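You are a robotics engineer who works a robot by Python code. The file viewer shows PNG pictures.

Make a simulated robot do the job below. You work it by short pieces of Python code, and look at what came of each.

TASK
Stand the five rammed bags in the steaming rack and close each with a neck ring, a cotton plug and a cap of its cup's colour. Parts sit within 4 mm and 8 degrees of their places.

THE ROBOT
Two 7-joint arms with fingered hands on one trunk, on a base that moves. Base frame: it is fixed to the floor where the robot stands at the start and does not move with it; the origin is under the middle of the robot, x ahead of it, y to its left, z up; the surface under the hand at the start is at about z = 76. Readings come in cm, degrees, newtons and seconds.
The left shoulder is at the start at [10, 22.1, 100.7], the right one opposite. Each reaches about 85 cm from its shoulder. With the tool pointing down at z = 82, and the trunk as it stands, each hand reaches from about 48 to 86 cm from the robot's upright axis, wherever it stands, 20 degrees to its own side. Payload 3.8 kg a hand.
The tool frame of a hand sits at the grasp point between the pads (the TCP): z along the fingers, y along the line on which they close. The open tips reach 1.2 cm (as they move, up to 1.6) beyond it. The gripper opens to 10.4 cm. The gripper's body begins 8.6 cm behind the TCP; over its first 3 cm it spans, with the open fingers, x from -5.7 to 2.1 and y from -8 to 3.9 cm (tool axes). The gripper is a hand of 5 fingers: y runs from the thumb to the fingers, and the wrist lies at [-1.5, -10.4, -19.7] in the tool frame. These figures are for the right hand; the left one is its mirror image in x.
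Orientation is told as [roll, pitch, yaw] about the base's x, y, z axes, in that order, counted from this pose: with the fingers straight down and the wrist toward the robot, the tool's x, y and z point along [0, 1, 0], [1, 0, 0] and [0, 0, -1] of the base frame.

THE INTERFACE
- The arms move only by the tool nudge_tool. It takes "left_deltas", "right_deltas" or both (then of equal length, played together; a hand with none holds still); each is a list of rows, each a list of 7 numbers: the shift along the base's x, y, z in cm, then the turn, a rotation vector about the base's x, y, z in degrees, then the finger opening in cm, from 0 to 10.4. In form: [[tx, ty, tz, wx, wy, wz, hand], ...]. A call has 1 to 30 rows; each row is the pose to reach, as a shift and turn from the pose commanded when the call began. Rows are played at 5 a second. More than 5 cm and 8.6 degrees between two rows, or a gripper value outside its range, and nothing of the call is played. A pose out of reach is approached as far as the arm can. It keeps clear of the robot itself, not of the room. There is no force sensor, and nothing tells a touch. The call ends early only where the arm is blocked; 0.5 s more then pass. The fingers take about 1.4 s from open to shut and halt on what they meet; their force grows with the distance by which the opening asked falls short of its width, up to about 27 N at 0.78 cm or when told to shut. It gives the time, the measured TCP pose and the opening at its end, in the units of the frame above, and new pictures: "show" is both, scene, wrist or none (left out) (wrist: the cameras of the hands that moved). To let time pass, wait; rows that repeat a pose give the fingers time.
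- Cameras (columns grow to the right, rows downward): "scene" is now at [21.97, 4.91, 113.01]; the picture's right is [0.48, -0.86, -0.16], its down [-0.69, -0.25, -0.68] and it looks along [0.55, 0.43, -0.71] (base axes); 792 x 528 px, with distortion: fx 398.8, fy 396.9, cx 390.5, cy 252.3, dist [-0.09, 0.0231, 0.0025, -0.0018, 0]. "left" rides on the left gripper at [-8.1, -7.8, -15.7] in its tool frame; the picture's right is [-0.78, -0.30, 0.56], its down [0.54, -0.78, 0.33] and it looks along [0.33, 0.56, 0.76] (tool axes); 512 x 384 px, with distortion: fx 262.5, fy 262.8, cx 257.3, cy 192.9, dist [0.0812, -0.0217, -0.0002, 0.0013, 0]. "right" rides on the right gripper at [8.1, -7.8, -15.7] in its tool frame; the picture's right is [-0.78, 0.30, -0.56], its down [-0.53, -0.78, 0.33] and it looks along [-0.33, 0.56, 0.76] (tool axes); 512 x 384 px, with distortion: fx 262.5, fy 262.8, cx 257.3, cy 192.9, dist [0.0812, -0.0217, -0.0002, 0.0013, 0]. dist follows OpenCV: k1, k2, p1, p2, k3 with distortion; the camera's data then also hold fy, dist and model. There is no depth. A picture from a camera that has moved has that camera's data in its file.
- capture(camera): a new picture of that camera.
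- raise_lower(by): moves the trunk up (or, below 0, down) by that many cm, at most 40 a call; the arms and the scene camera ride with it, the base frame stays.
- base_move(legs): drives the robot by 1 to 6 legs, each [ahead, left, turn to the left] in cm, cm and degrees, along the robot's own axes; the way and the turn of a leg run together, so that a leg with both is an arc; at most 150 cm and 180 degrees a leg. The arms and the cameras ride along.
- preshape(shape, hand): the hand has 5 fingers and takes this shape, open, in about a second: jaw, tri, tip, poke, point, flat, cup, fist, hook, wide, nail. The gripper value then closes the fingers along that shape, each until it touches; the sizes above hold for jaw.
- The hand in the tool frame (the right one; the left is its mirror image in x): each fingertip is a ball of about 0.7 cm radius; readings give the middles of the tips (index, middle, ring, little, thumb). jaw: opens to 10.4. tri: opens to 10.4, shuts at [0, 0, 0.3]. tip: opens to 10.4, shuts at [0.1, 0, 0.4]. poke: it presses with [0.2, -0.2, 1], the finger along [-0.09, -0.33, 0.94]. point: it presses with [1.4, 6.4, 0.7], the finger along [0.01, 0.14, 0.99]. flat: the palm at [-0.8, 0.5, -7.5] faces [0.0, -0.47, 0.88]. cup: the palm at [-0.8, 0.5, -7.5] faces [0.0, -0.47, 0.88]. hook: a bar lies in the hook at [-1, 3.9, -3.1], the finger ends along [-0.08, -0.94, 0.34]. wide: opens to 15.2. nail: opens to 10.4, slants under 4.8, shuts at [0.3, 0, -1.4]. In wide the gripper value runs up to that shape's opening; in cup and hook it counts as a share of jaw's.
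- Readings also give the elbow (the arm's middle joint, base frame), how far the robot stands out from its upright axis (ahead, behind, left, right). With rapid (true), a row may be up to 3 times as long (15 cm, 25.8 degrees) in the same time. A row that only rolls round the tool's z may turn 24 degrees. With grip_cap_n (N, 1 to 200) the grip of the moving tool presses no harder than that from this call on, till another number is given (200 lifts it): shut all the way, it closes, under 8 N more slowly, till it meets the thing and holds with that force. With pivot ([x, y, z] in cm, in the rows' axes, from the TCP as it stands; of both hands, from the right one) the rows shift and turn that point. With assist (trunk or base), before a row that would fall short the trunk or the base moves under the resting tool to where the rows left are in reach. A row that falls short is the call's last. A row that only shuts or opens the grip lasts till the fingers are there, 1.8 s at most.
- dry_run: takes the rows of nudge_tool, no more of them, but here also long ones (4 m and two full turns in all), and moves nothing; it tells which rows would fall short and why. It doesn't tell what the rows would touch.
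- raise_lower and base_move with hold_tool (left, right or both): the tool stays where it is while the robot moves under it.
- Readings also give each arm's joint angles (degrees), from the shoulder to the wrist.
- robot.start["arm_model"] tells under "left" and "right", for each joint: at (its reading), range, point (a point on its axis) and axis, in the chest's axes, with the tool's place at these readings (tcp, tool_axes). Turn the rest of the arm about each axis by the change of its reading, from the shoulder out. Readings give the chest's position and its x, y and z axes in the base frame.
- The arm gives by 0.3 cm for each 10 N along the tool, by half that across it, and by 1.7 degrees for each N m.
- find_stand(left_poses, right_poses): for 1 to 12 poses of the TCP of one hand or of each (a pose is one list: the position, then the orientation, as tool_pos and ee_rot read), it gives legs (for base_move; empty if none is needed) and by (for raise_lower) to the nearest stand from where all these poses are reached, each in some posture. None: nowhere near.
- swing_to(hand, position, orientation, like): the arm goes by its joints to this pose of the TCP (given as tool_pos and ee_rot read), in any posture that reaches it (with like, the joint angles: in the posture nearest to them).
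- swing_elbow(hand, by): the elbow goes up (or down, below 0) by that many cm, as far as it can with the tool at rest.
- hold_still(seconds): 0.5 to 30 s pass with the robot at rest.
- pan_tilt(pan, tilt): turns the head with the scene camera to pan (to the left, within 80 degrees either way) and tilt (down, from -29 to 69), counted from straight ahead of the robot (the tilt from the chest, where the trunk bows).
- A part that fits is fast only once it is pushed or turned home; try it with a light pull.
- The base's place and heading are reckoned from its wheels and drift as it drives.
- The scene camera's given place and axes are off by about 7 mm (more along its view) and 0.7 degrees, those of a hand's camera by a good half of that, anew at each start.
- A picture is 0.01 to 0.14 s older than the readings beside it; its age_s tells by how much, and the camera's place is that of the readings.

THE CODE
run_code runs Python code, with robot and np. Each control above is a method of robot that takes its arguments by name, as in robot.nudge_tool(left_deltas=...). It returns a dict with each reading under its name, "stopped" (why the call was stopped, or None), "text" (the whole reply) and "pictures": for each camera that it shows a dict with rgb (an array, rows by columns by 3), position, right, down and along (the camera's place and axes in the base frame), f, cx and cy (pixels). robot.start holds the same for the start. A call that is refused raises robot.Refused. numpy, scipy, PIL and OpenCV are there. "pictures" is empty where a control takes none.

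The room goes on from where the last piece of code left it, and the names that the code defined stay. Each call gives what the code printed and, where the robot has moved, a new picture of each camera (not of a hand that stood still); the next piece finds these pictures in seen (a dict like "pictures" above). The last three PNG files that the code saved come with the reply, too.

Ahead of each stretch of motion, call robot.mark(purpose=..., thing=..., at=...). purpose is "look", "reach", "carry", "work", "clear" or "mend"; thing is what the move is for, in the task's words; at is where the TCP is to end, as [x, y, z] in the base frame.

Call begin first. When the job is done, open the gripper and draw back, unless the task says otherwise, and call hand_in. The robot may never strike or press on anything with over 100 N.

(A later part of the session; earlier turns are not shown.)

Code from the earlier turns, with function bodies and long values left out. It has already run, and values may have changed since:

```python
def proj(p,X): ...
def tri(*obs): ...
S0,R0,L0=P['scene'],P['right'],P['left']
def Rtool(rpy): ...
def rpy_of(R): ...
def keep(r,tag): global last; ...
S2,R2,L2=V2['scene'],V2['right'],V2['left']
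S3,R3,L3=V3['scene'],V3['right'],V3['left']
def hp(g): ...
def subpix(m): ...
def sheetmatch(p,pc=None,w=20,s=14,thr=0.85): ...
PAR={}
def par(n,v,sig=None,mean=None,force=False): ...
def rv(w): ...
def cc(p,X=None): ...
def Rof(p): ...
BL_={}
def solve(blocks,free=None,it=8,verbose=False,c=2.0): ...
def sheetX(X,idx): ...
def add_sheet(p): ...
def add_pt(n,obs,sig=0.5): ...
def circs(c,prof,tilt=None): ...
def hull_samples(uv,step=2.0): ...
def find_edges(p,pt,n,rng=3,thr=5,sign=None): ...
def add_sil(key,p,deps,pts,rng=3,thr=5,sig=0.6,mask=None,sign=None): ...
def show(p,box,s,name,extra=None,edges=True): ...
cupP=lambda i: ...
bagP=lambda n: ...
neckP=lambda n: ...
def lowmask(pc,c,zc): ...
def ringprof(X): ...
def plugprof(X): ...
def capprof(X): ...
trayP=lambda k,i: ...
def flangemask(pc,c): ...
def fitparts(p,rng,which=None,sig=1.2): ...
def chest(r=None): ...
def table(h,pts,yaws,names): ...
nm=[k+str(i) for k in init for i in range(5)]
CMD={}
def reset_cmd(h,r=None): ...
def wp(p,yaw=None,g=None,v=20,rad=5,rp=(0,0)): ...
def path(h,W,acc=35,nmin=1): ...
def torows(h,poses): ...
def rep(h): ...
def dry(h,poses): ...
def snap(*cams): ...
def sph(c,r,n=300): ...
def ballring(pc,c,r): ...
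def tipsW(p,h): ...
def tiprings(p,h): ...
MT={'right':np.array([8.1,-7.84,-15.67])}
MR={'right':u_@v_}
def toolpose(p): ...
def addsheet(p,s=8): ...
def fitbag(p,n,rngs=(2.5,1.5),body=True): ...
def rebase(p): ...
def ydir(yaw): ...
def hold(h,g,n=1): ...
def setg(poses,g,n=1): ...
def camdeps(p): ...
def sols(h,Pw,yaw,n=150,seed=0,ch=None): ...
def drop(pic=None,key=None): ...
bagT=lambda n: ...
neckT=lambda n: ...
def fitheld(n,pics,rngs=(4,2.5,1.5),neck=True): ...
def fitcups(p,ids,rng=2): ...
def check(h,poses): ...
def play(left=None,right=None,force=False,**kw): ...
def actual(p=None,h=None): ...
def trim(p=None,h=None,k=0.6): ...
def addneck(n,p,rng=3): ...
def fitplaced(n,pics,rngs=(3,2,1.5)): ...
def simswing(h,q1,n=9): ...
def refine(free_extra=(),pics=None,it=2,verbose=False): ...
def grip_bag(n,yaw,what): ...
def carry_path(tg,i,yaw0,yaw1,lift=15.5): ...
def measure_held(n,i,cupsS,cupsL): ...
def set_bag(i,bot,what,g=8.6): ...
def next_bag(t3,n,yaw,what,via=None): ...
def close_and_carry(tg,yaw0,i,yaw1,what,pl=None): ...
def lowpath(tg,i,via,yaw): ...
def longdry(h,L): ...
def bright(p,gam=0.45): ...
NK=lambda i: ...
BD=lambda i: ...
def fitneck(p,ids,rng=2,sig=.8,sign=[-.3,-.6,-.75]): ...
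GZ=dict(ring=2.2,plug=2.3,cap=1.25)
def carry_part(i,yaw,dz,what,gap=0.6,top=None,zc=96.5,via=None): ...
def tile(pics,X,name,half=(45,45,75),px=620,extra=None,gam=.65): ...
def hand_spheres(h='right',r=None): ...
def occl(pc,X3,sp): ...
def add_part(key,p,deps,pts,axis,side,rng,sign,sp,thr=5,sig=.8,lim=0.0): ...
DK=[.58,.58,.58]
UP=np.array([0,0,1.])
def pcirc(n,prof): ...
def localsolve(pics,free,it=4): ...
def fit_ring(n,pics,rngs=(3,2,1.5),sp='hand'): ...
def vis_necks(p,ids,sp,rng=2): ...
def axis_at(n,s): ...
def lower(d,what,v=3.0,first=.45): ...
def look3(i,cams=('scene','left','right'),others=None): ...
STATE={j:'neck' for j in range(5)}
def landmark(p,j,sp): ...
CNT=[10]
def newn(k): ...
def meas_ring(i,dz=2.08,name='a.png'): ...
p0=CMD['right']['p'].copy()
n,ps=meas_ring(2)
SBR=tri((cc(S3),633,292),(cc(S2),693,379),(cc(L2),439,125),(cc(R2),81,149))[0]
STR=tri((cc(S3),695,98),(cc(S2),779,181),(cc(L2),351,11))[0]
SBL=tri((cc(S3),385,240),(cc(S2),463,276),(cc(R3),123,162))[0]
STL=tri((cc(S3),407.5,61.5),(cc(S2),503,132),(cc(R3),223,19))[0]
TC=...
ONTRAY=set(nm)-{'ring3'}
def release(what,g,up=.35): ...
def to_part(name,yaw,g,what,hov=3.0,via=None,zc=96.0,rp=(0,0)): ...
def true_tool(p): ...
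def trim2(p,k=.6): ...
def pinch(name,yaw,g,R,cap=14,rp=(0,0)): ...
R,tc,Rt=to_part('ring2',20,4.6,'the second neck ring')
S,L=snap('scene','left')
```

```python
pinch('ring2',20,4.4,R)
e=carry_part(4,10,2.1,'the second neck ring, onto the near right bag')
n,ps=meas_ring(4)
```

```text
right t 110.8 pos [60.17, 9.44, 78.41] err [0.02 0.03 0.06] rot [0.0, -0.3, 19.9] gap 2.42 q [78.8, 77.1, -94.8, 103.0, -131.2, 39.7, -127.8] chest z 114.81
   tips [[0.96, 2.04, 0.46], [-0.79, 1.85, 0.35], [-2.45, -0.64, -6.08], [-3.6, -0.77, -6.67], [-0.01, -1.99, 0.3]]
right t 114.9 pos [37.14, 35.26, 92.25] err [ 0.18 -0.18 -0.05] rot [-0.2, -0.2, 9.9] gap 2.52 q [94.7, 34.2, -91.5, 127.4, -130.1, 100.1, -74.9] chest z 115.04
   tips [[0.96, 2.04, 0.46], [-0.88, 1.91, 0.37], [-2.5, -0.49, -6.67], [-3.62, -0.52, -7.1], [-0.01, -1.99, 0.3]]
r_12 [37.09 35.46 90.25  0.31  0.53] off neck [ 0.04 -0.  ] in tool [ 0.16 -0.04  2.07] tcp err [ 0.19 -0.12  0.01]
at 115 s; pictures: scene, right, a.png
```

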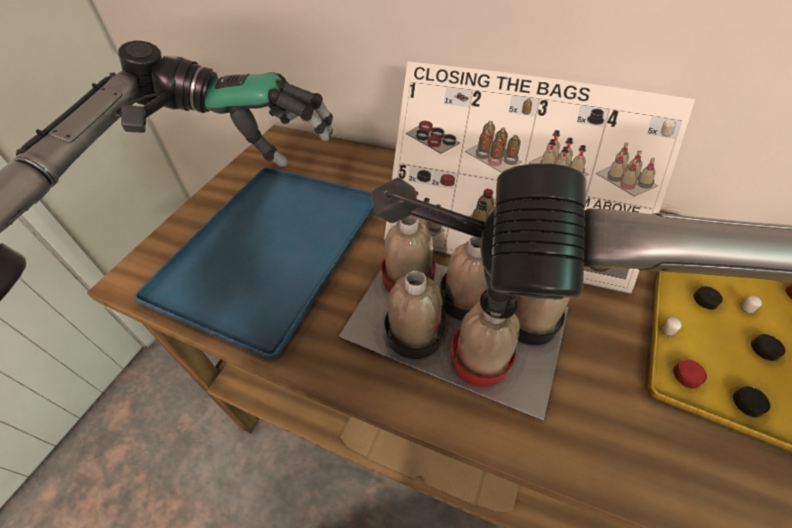

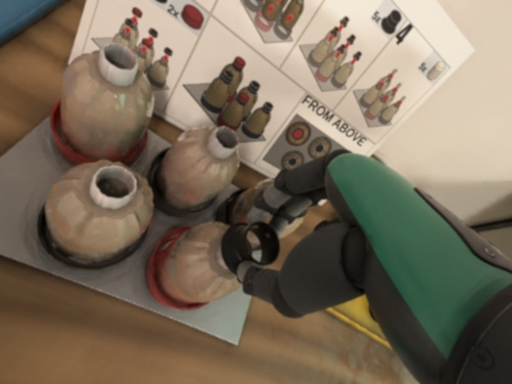

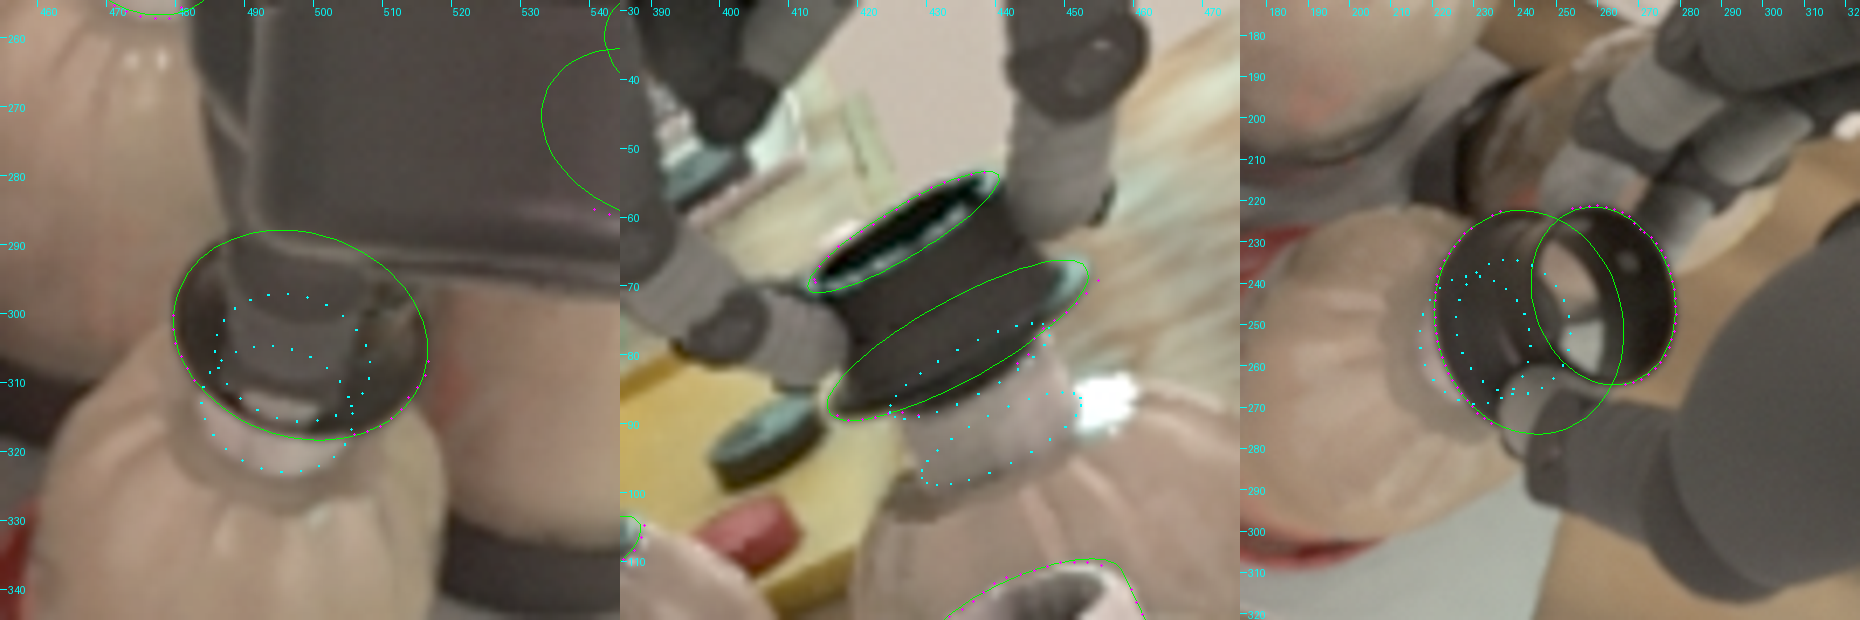

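```python
_hs=hand_spheres
def hand_spheres(h='right',r=None):
    r=r or last;t=np.array(r[h+'_tool_pos']);R=Rtool(r[h+'_ee_rot']);w=t+R@[-1.5,-10.4,-19.7];el=np.array(r[h+'_elbow'])
    ex=[np.r_[t+R@np.array(p),rr] for p,rr in[([-1.5,-10.4,-19.7],5),([-1.5,-7,-15],4),([-1.5,-3,-11.5],3.8),([-1.5,0.5,-9.5],3.3),([8.6,-8.5,-16.6],2.2) if False else ([-2.8,0,-5.5],1.6)]]
    ex+=[np.r_[w+(el-w)*s,3] for s in np.linspace(.1,1,10)]
    return np.vstack([_hs(h,r),ex])
SEAT=87.85
def seat_ring(i,n,what,bias=(0,0)):
    d=np.r_[PAR['N%d'%i]-axis_at(n,1.2)[:2]+bias,SEAT-PAR[n][2]-0.45]
    lower(d,what);m,ps=meas_ring(i,dz=2.0)
    par('RG%d'%i,PAR[m],[.3,.3,.1,1,1],force=True);STATE[i]='ring';return PAR[m]
s=seat_ring(4,n,'the second neck ring, pushed over the neck',bias=(0.06,0.05))
```

```text
right t 116.3 pos [37.1, 35.3, 89.84] err [ 0.12 -0.2   0.38] rot [0.0, -0.6, 9.9] gap 2.55 q [92.6, 33.8, -94.4, 126.7, -134.0, 98.3, -73.5] chest z 115.0
   tips [[0.89, 1.92, 0.33], [-0.93, 1.86, 0.23], [-2.5, -0.49, -6.67], [-3.62, -0.52, -7.1], [-0.01, -1.99, 0.3]]
r_13 [37.03 35.57 87.86  0.61  0.21] off neck [-0.03  0.1 ] in tool [0.22 0.01 1.96] tcp err [ 0.05 -0.15  0.36]
at 116 s; pictures: scene, right, a.png
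```

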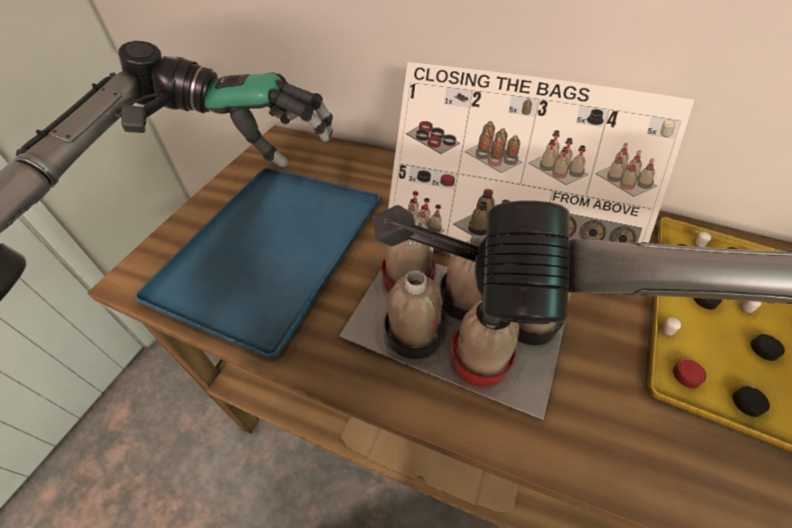

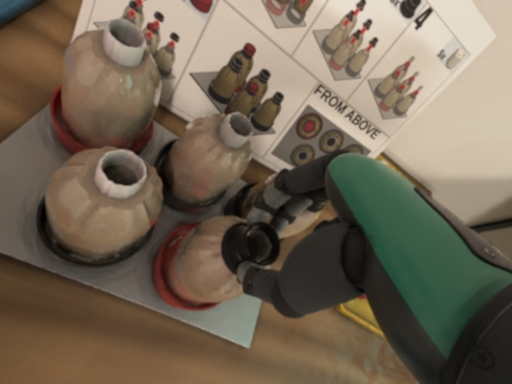

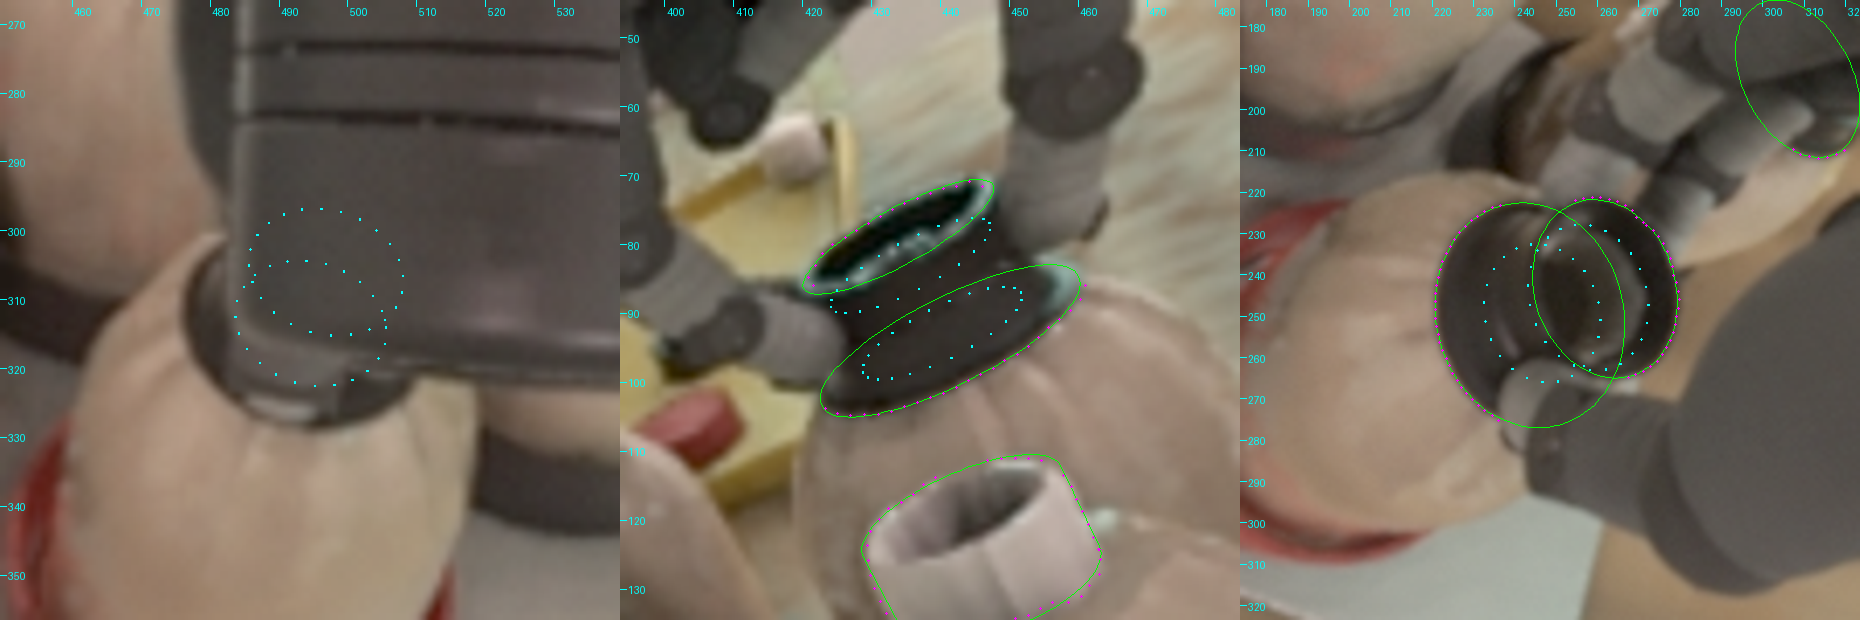

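```python
def tool_spheres(g):
    y=g/2+0.7;T=np.array([0,-y,.35]);out=[]
    ch=[[(T+[0,-.1,.2],.8),(T+[0,-1.3,-.9],1.0),(T+[0,-2.6,-3.6],1.2),(T+[0,-3.2,-7],1.9)]]
    for x in(.85,-.85):
        F=np.array([x,y,.35]);ch.append([(F+[0,-.1,.15],.72),(F+[0,1.3,-.9],.85),(F+[0,2.6,-2.6],.95),(F+[0,1.8,-7],1.1)])
    for c in ch:
        for (a,ra),(b,rb) in zip(c[:-1],c[1:]):
            for s in np.linspace(0,1,4): out.append(np.r_[a*(1-s)+b*s,ra*(1-s)+rb*s])
    out+=[[-1.5,-10.4,-19.7,5.5],[-1.5,-7,-15,4],[-1.5,-3,-11.5,4],[-1.5,0.5,-9.5,3.8],[-2.8,1,-5.5,1.7],[-4,1,-6,1.7],[8.5,-8.5,-16.6,2.5],[4,-9,-18,1.5]]
    return np.array(out)
def sheet_dist(X):
    u=SBR-SBL;Lu=np.linalg.norm(u);u/=Lu;v=STR-SBR;v-=u*(u@v);Lv=np.linalg.norm(v);v/=Lv;d=X-SBR
    a=np.clip(d@u,-Lu,0);b=np.clip(d@v,0,Lv);return np.linalg.norm(d-a[:,None]*u-b[:,None]*v,axis=1)
def clearance(poses):
    best=(99,None,None)
    for j,(p,R,g) in enumerate(poses):
        sp=tool_spheres(max(g,2));X=p+sp[:,:3]@R.T;d=sheet_dist(X)-sp[:,3];k=d.argmin()
        if d[k]<best[0]: best=(round(float(d[k]),1),j,sp[k].round(1).tolist())
    return best
_check=check
def check(h,poses):
    if h=='right':
        c=clearance(poses)
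        if c[0]<4: print('sheet clearance',c)
        if c[0]<1.5: return False,'too near the sheet'
    return _check(h,poses)
release('the second neck ring',4.4)
R,tc,Rt=to_part('ring4',3,4.6,'the third neck ring')
pinch('ring4',3,4.4,R)
e=carry_part(1,35,2.1,'the third neck ring, onto the far middle bag')
n,ps=meas_ring(1,name='b.png')
```

```text
right t 122.1 pos [67.86, -6.72, 81.41] err [-0.02 -0.31  0.06] rot [-0.3, -0.1, 2.9] gap 4.63 q [82.4, 81.8, -94.6, 83.4, -113.7, 37.5, -141.7] chest z 115.14
   tips [[0.81, 2.9, 0.44], [-0.83, 3.0, 0.43], [-2.49, -0.71, -5.49], [-3.68, -0.92, -6.21], [0.0, -3.17, 0.32]]
ring4 [67.98 -6.41] -> [67.98 -6.42] vis 13 cam tcp err [-0.06 -0.1  -0.08] [-0.14 -0.08  2.81]
right t 124.5 pos [67.9, -6.57, 78.43] err [ 0.02 -0.15  0.08] rot [-0.3, -0.1, 2.9] gap 2.5 q [79.4, 79.5, -95.6, 80.6, -115.3, 33.6, -139.3] chest z 115.14
   tips [[0.99, 1.89, 0.31], [-0.91, 1.84, 0.44], [-2.6, -0.68, -5.55], [-3.59, -0.74, -6.28], [0.01, -2.2, 0.25]]
right t 129.4 pos [45.12, 42.12, 92.39] err [0.25 0.04 0.09] rot [0.3, -0.1, 35.1] gap 2.49 q [94.0, 33.6, -89.9, 108.0, -128.1, 73.8, -110.4] chest z 115.34
   tips [[0.87, 1.93, 0.26], [-0.84, 1.89, 0.42], [-2.48, -0.48, -6.59], [-3.72, -0.51, -6.96], [0.0, -2.01, 0.33]]
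r_14 [44.95 42.31 90.37  2.86  2.7 ] off neck [0.06 0.11] in tool [0.23 0.02 2.03] tcp err [0.2  0.02 0.09]
at 129 s; pictures: scene, right, a.png, b.png
```

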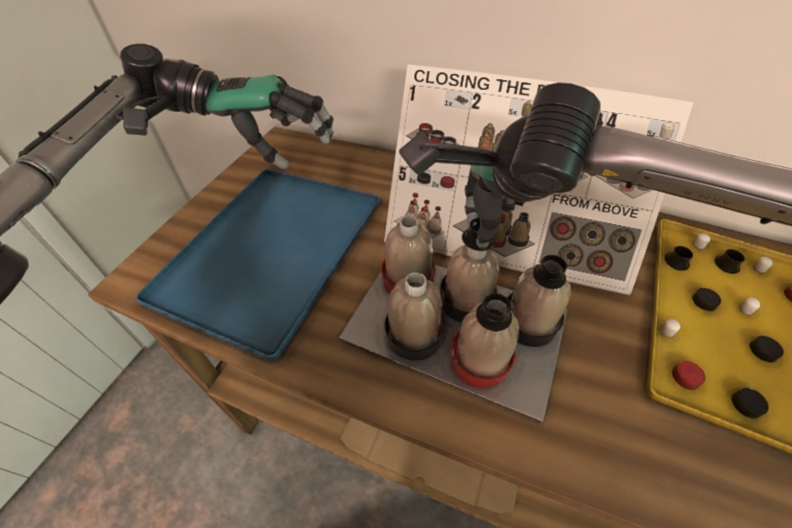

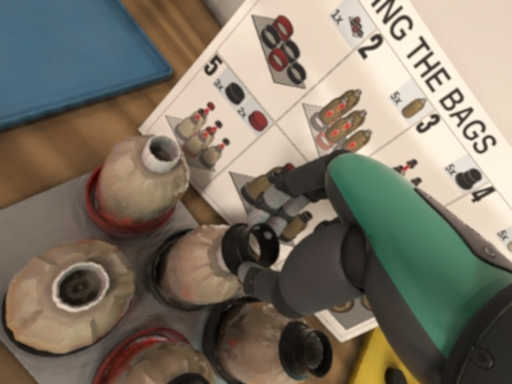

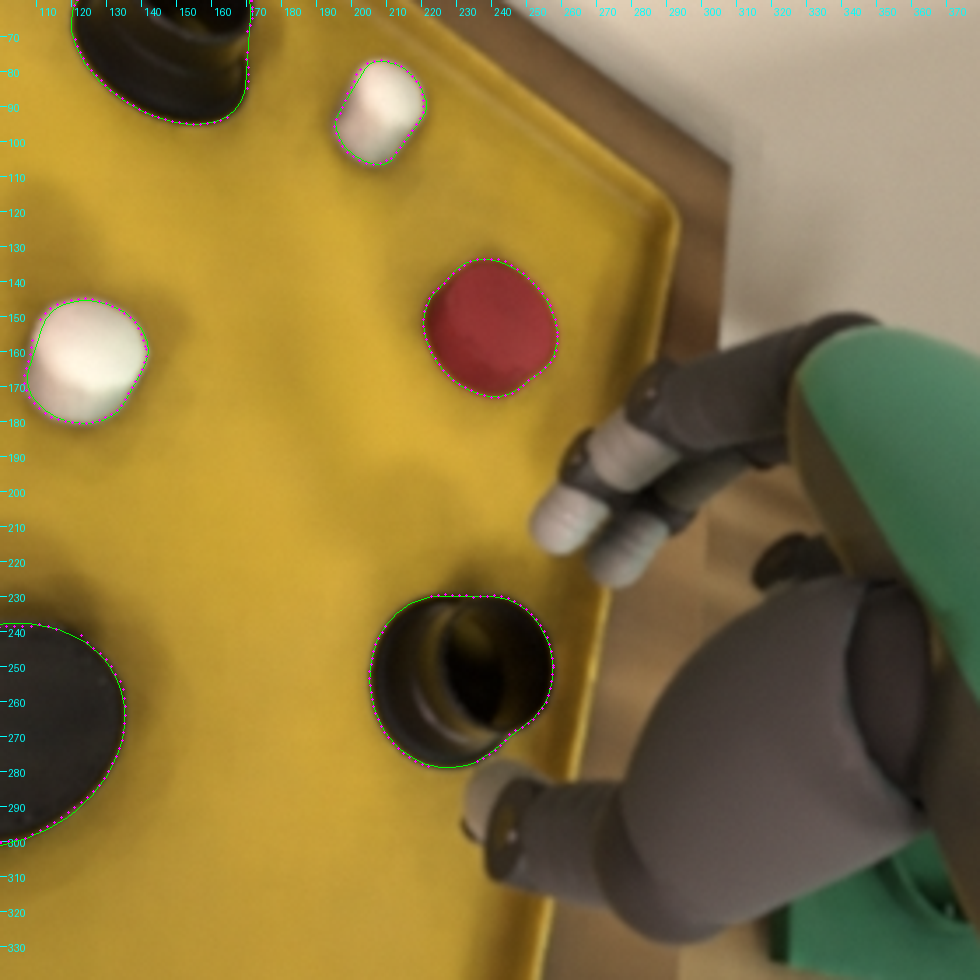

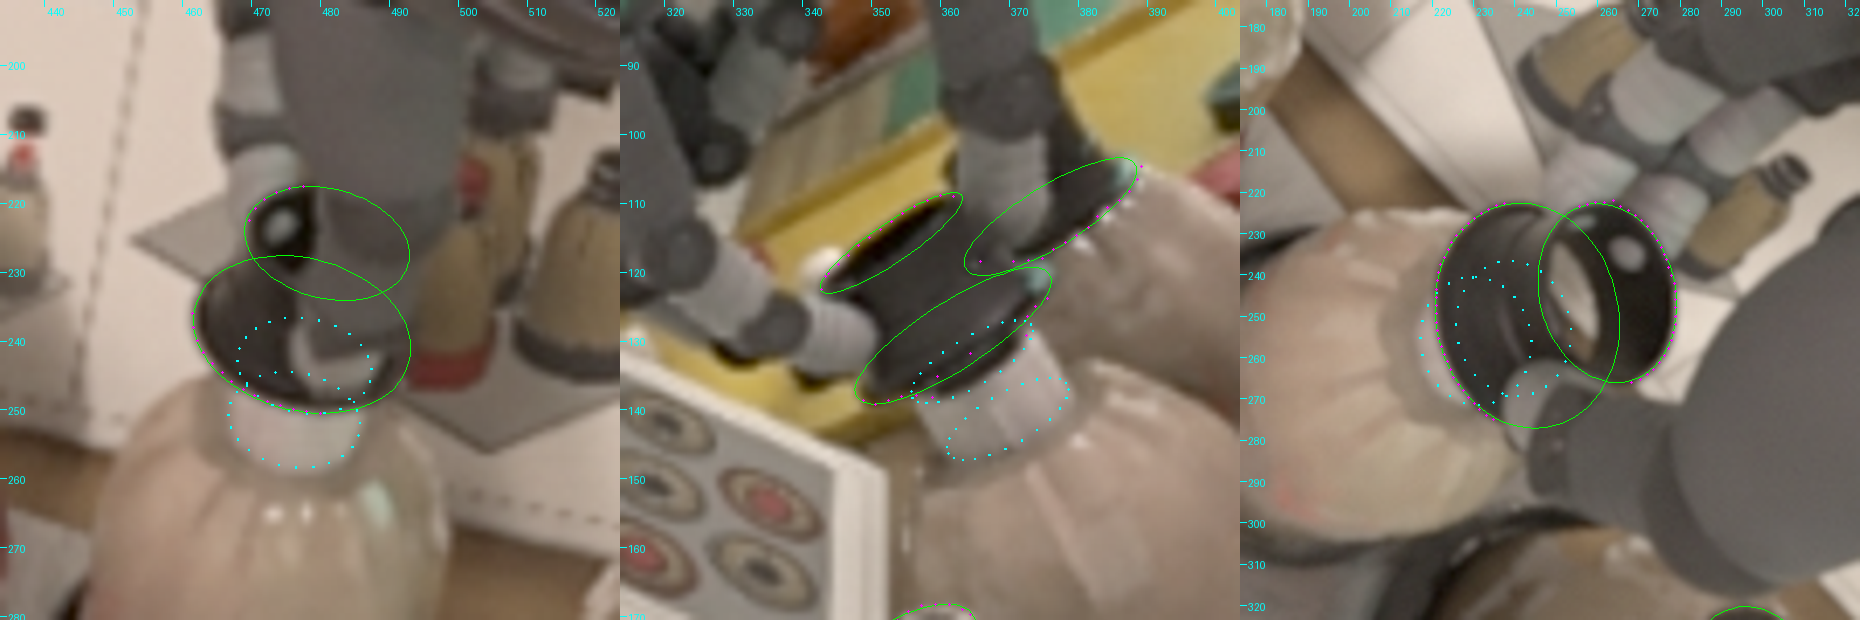

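```python
def lower_lvl(n,s,xy,dz,what,v=3.0,first=.45,k=.7):
    c=CMD['right'];p0=c['p'].copy();tl=PAR[n][3:];tl=tl*k if np.linalg.norm(tl)>1.5 else tl*0
    dR=rv(np.r_[-tl,0]);t=np.array(last['right_tool_pos']);a=axis_at(n,s);a2=t+dR@(a-t)
    t3=p0+np.r_[xy-a2[:2],dz];e=rpy_of(dR@c['R'])
    robot.mark(purpose="work",thing=what,at=t3.tolist())
    play(right=path('right',[wp([*t3[:2],p0[2]-first],e[2],v=v*1.2,rad=.2,rp=e[:2]),wp(t3,e[2],v=v,rp=e[:2])],acc=15));return t3
def seat_ring(i,n,what,bias=(0,0),name='a.png'):
    lower_lvl(n,1.2,PAR['N%d'%i]+bias,SEAT-PAR[n][2]-0.45,what);m,ps=meas_ring(i,dz=2.0,name=name)
    par('RG%d'%i,PAR[m],[.3,.3,.1,1,1],force=True);STATE[i]='ring';return PAR[m]
s=seat_ring(1,n,'the third neck ring, pushed over the neck',bias=(0.02,0.04))
```

```text
right t 131.4 pos [45.11, 42.26, 89.98] err [0.31 0.22 0.64] rot [-2.7, -1.0, 35.1] gap 2.46 q [92.5, 31.8, -92.7, 107.3, -132.9, 74.0, -108.7] chest z 115.34
   tips [[0.85, 1.75, 0.33], [-0.9, 1.82, 0.28], [-2.48, -0.48, -6.59], [-3.72, -0.51, -6.96], [0.14, -2.11, 0.32]]
r_15 [44.9  42.2  87.91  0.04  0.02] off neck [-0.05  0.06] in tool [ 0.2  -0.15  2.01] tcp err [0.26 0.13 0.59]
at 131 s; pictures: scene, right, a.png
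```

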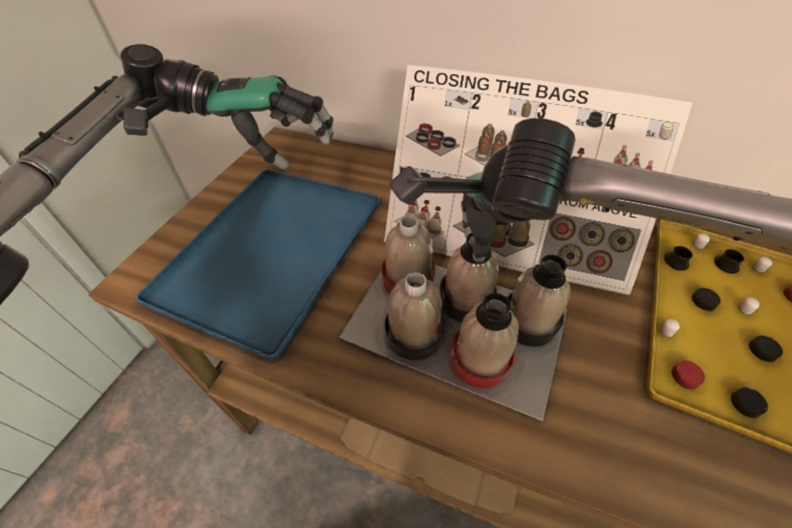

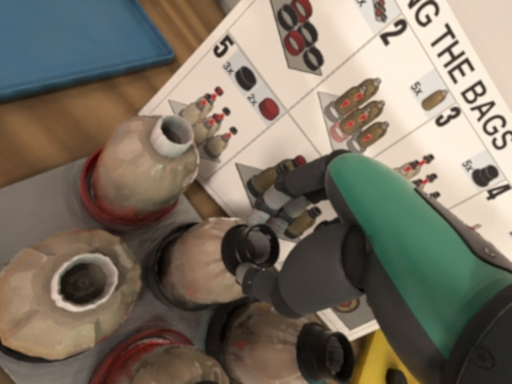

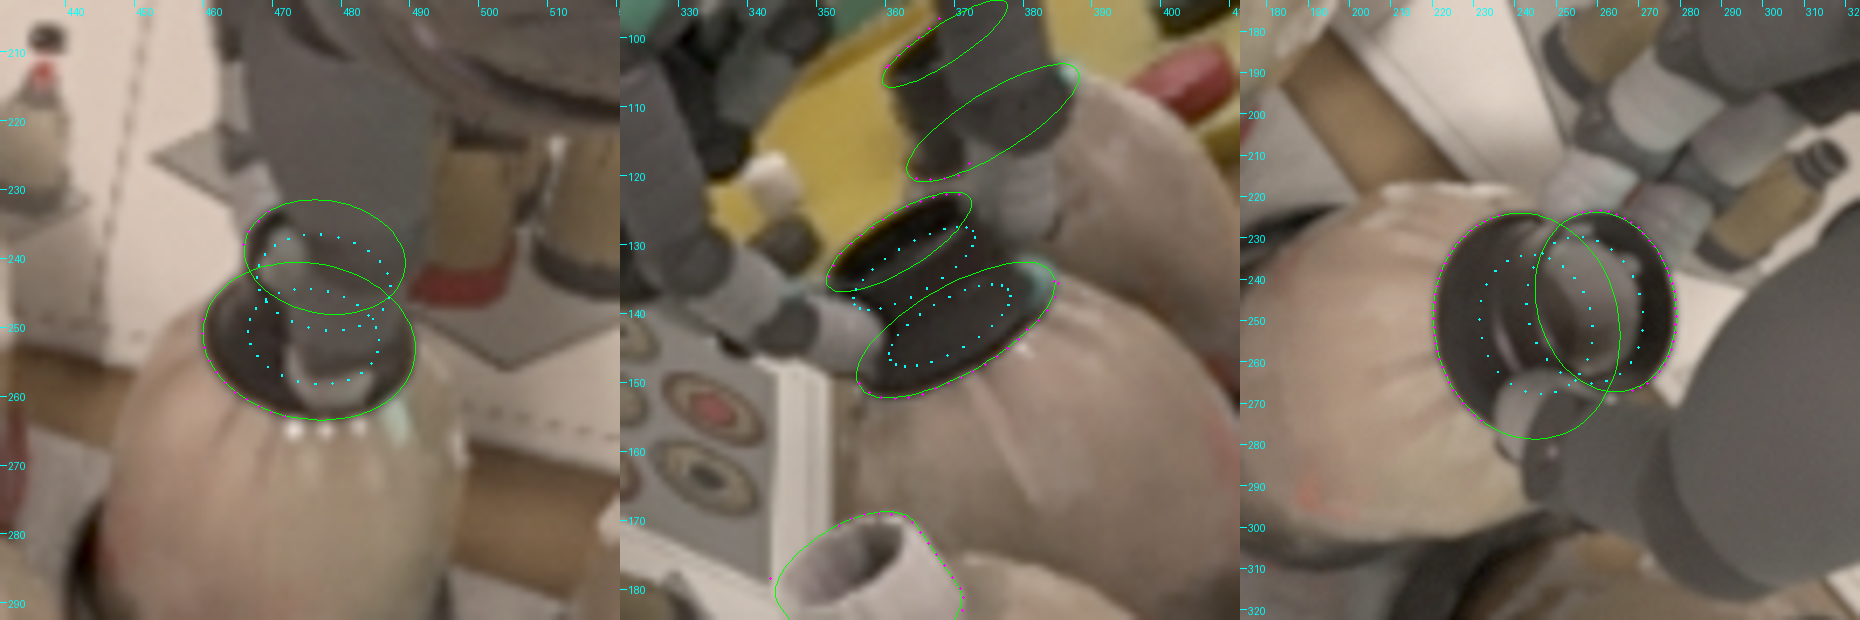

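```python
release('the third neck ring',4.4,up=.5)
R,tc,Rt=to_part('ring0',20,4.6,'the fourth neck ring',via=[wp([54,26,96],27,4.6,v=22,rad=7),wp([66,13,92],20,4.6,v=20,rad=6)])
```

```text
right t 137.0 pos [73.73, 15.82, 81.26] err [ 0.08  0.07 -0.09] rot [-0.1, 0.1, 19.9] gap 4.58 q [83.8, 50.1, -90.0, 63.1, -109.9, 41.6, -152.6] chest z 114.91
   tips [[0.91, 3.0, 0.41], [-0.8, 2.97, 0.39], [-2.48, -0.71, -5.66], [-3.71, -0.85, -6.22], [0.0, -3.08, 0.28]]
ring0 [73.75 15.79] -> [73.75 15.78] vis 5 cam tcp err [ 0.06  0.08 -0.14] [ 0.04  0.15 19.92]
at 137 s; pictures: scene, right, a.png
```

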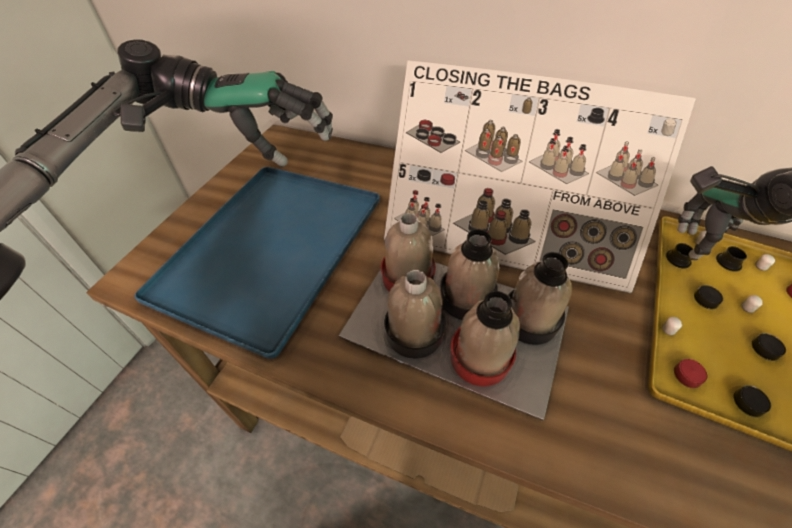

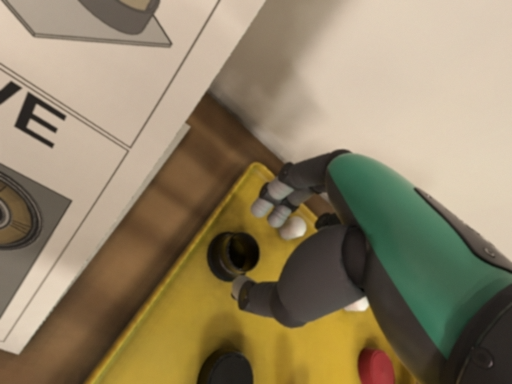

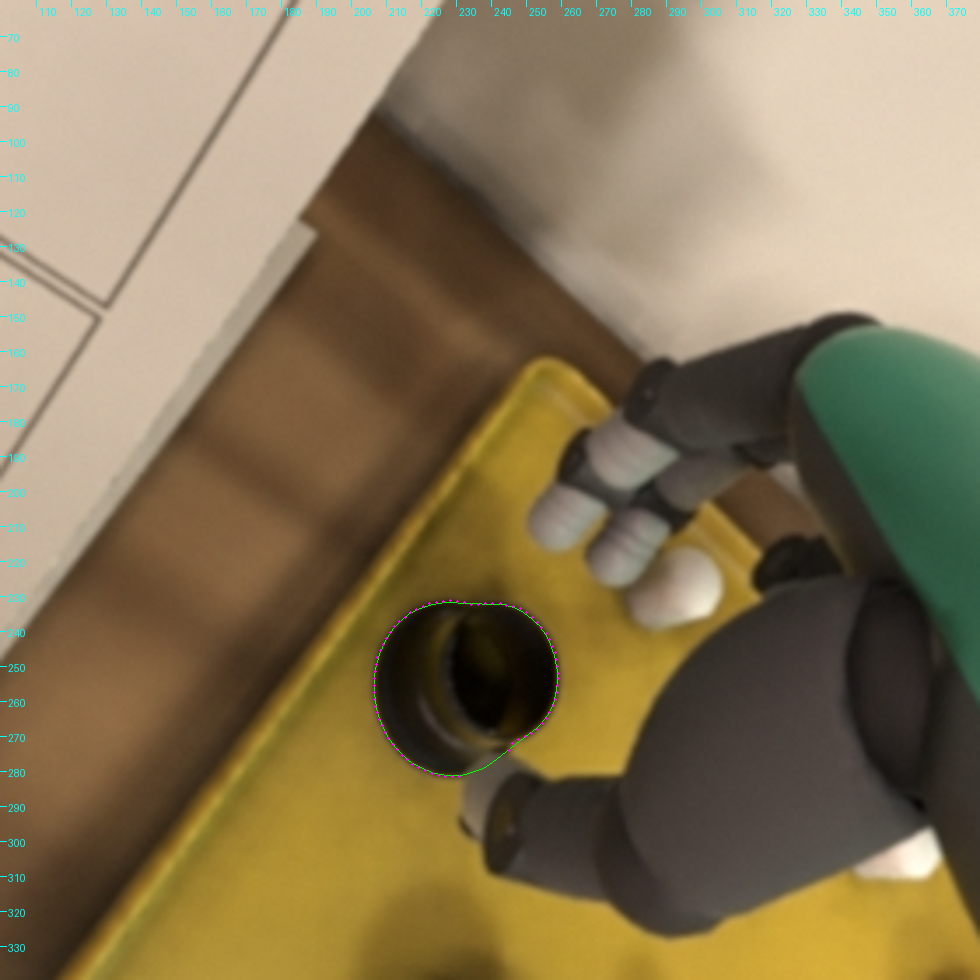

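```python
R_ring0=R
pinch('ring0',20,4.4,R)
e=carry_part(3,30,2.1,'the fourth neck ring, onto the near left bag',via=[wp([65,14,92],20,v=20,rad=6),wp([52,26,96.5],25,v=22,rad=7)])
n,ps=meas_ring(3)
```

```text
right t 139.5 pos [73.76, 15.59, 78.37] err [ 0.11 -0.16  0.02] rot [-0.1, 0.0, 19.9] gap 2.6 q [81.1, 48.3, -90.4, 60.1, -110.2, 38.3, -152.8] chest z 114.91
   tips [[0.98, 2.05, 0.5], [-0.94, 2.09, 0.39], [-2.54, -0.68, -5.79], [-3.54, -0.78, -6.43], [0.0, -1.9, 0.32]]
right t 144.8 pos [35.0, 45.38, 92.28] err [-0.01 -0.05 -0.02] rot [0.3, 0.1, 29.9] gap 2.54 q [96.5, 20.9, -92.4, 113.9, -129.7, 86.8, -90.3] chest z 114.92
   tips [[0.93, 1.89, 0.3], [-0.88, 2.0, 0.41], [-2.44, -0.41, -6.48], [-3.76, -0.53, -6.98], [-0.05, -1.89, 0.22]]
r_16 [35.15 45.52 90.27 -0.69  1.11] off neck [0.08 0.05] in tool [0.02 0.26 2.01] tcp err [-0.07 -0.07 -0.02]
at 145 s; pictures: scene, right, a.png
```

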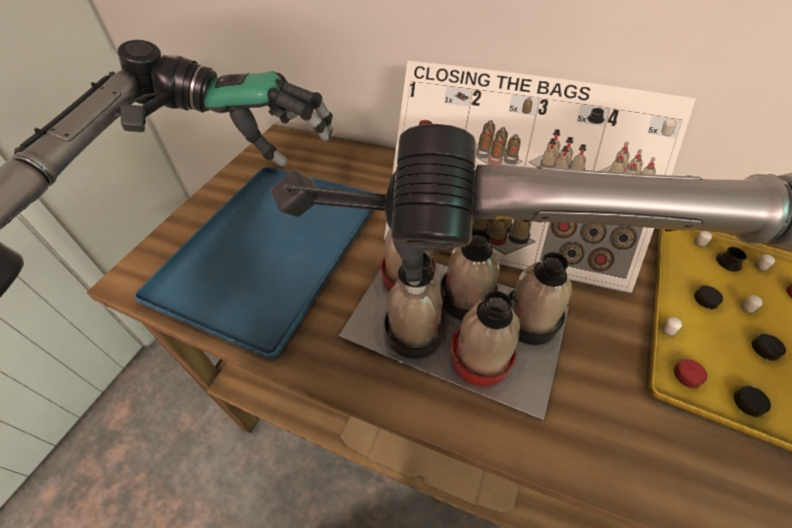

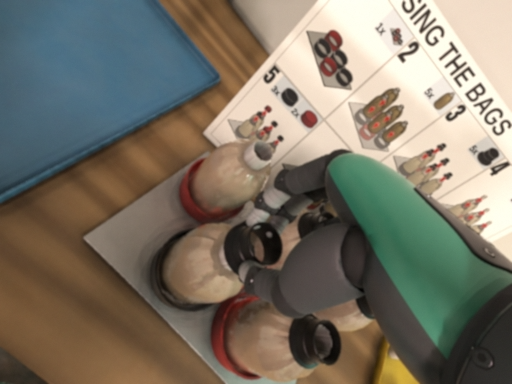

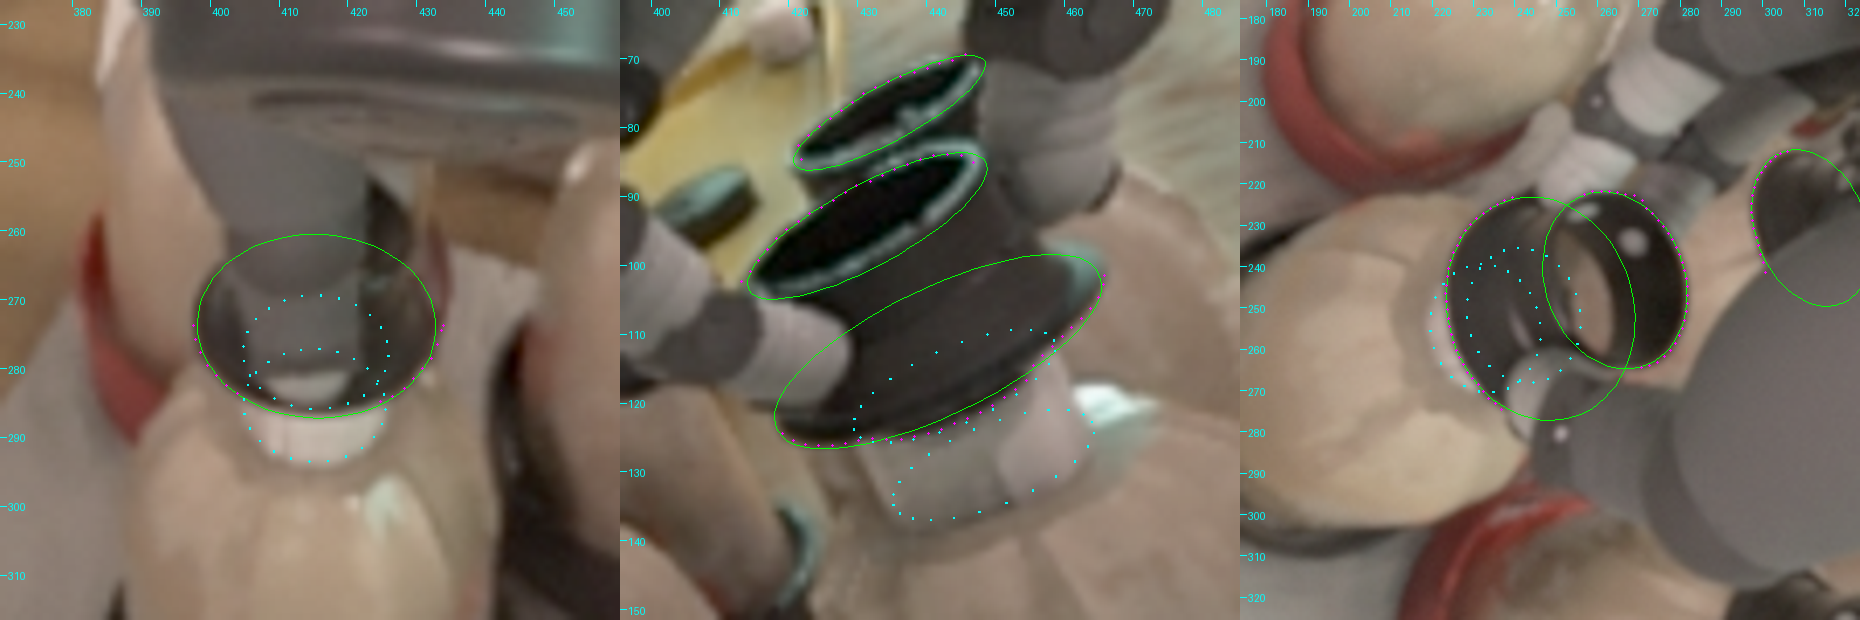

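```python
s=seat_ring(3,n,'the fourth neck ring, pushed over the neck',name='b.png')
assert abs(s[2]-SEAT)<0.15
release('the fourth neck ring',4.4)
R,tc,Rt=to_part('ring1',8,4.6,'the fifth neck ring',via=[wp([52,26,96],22,4.6,v=22,rad=7),wp([68,9,92],10,4.6,v=20,rad=6)])
R_ring1=R
```

```text
right t 146.4 pos [35.01, 45.34, 89.94] err [ 0.08 -0.04  0.5 ] rot [0.3, -0.5, 30.0] gap 2.39 q [94.5, 20.8, -95.0, 113.6, -133.2, 85.1, -88.8] chest z 114.93
   tips [[0.87, 1.84, 0.4], [-0.75, 2.04, 0.35], [-2.44, -0.41, -6.48], [-3.76, -0.53, -6.98], [-0.01, -2.02, 0.25]]
r_17 [35.01 45.49 87.9  -0.42  0.91] off neck [-0.07  0.02] in tool [0.12 0.07 1.99] tcp err [ 0.07 -0.04  0.46]
right t 152.7 pos [78.29, 7.92, 81.3] err [ 0.04 -0.07 -0.05] rot [-0.1, 0.0, 7.8] gap 4.56 q [82.9, 47.7, -87.7, 47.5, -106.7, 41.7, -155.1] chest z 115.16
   tips [[0.93, 3.01, 0.34], [-0.8, 2.99, 0.38], [-2.55, -0.72, -5.43], [-3.6, -0.81, -6.23], [0.01, -3.11, 0.31]]
ring1 [78.35  8.01] -> [78.37  8.  ] vis 7 cam tcp err [0.04 0.02 0.01] [-0.09  0.06  7.84]
at 153 s; pictures: scene, right, b.png, a.png
```

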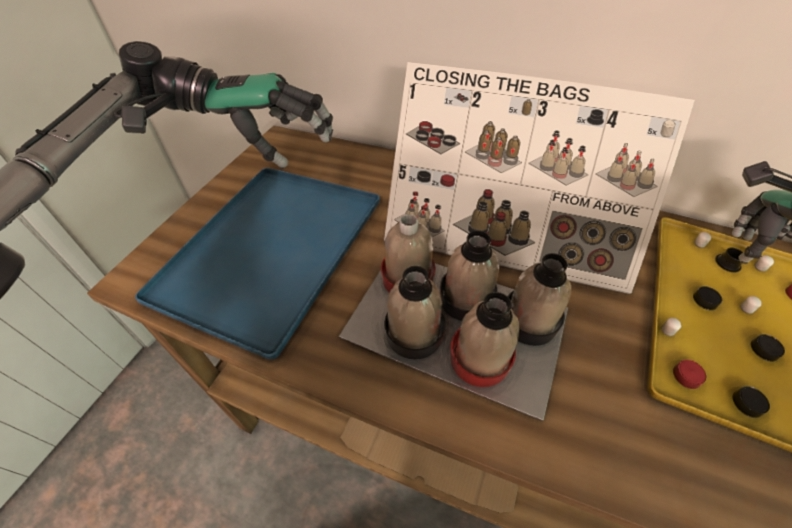

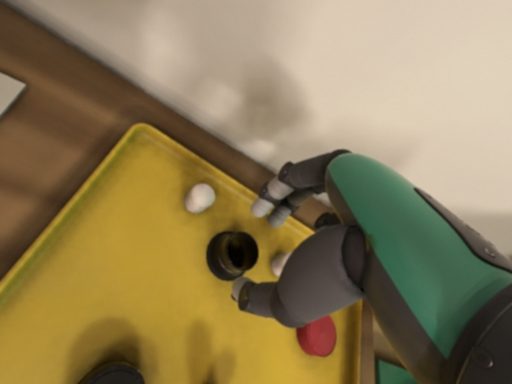

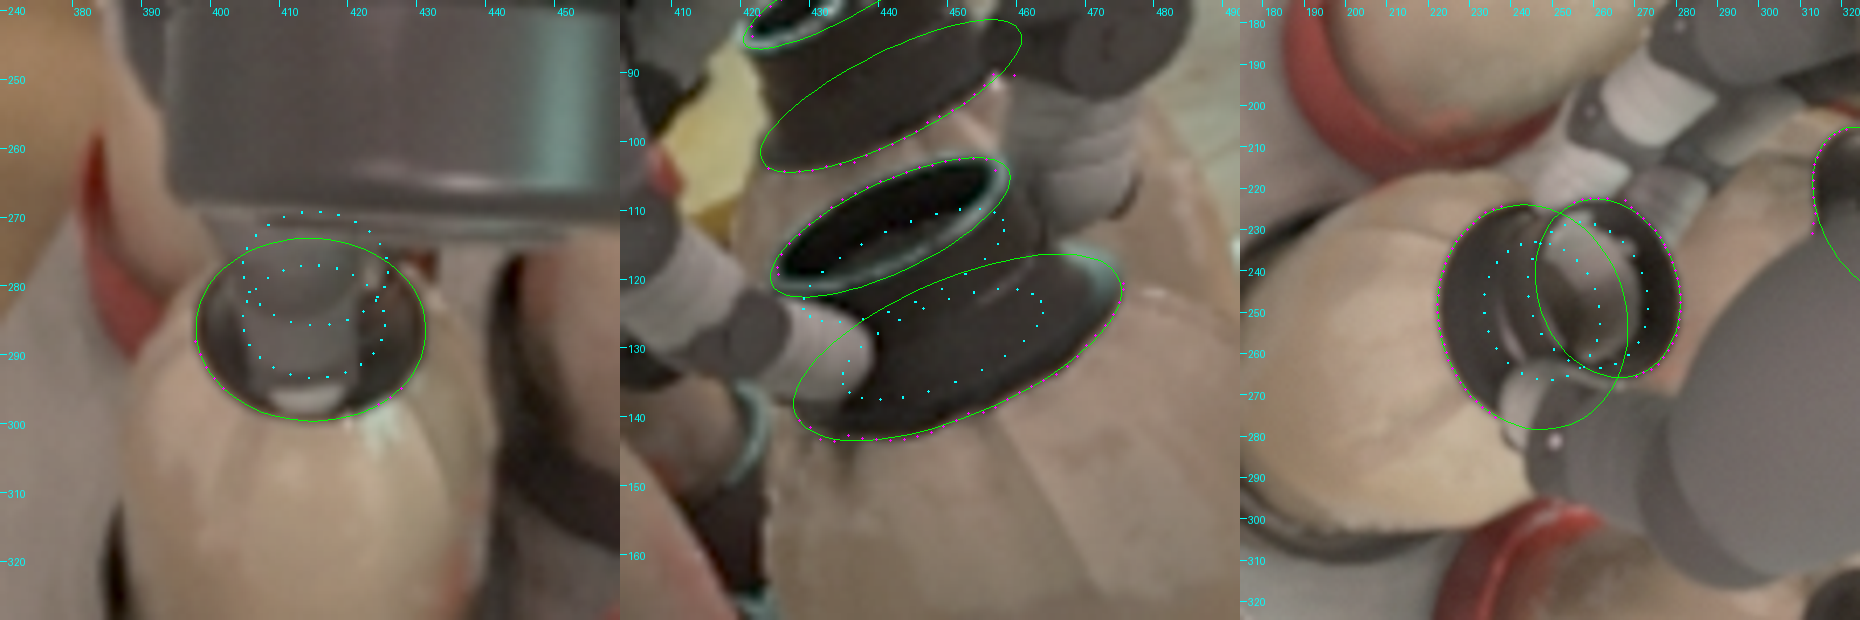

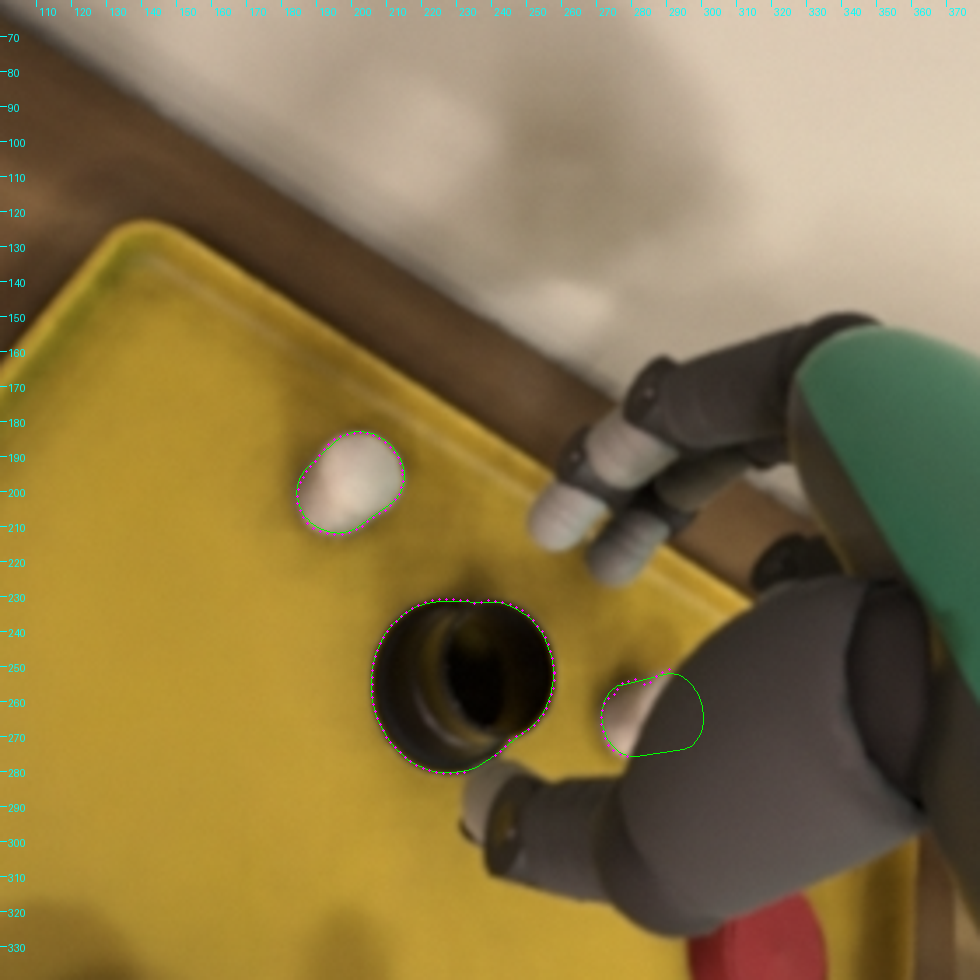

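```python
pinch('ring1',8,4.4,R)
e=carry_part(0,32,2.1,'the fifth neck ring, onto the far left bag',via=[wp([67,10,92],12,v=20,rad=6),wp([51,28,96.5],24,v=22,rad=7)])
n,ps=meas_ring(0)
```

```text
right t 155.1 pos [78.2, 7.89, 78.49] err [-0.07 -0.09  0.14] rot [-0.1, 0.0, 7.7] gap 2.77 q [80.0, 45.2, -87.5, 43.1, -105.7, 38.3, -156.5] chest z 115.15
   tips [[0.93, 2.04, 0.4], [-0.92, 1.91, 0.32], [-2.48, -0.73, -5.69], [-3.56, -0.77, -6.37], [0.14, -2.05, 0.2]]
right t 160.5 pos [43.29, 52.07, 92.43] err [ 0.14 -0.    0.13] rot [0.0, 0.1, 31.8] gap 2.45 q [96.8, 12.8, -91.3, 89.2, -126.8, 76.3, -105.7] chest z 114.69
   tips [[0.93, 2.04, 0.4], [-0.98, 1.93, 0.37], [-2.51, -0.4, -6.57], [-3.69, -0.6, -7.06], [0.03, -1.97, 0.29]]
r_18 [43.16 52.3  90.3   0.18  0.64] off neck [-0.06  0.17] in tool [0.19 0.05 2.11] tcp err [0.07 0.03 0.11]
at 161 s; pictures: scene, right, a.png
```

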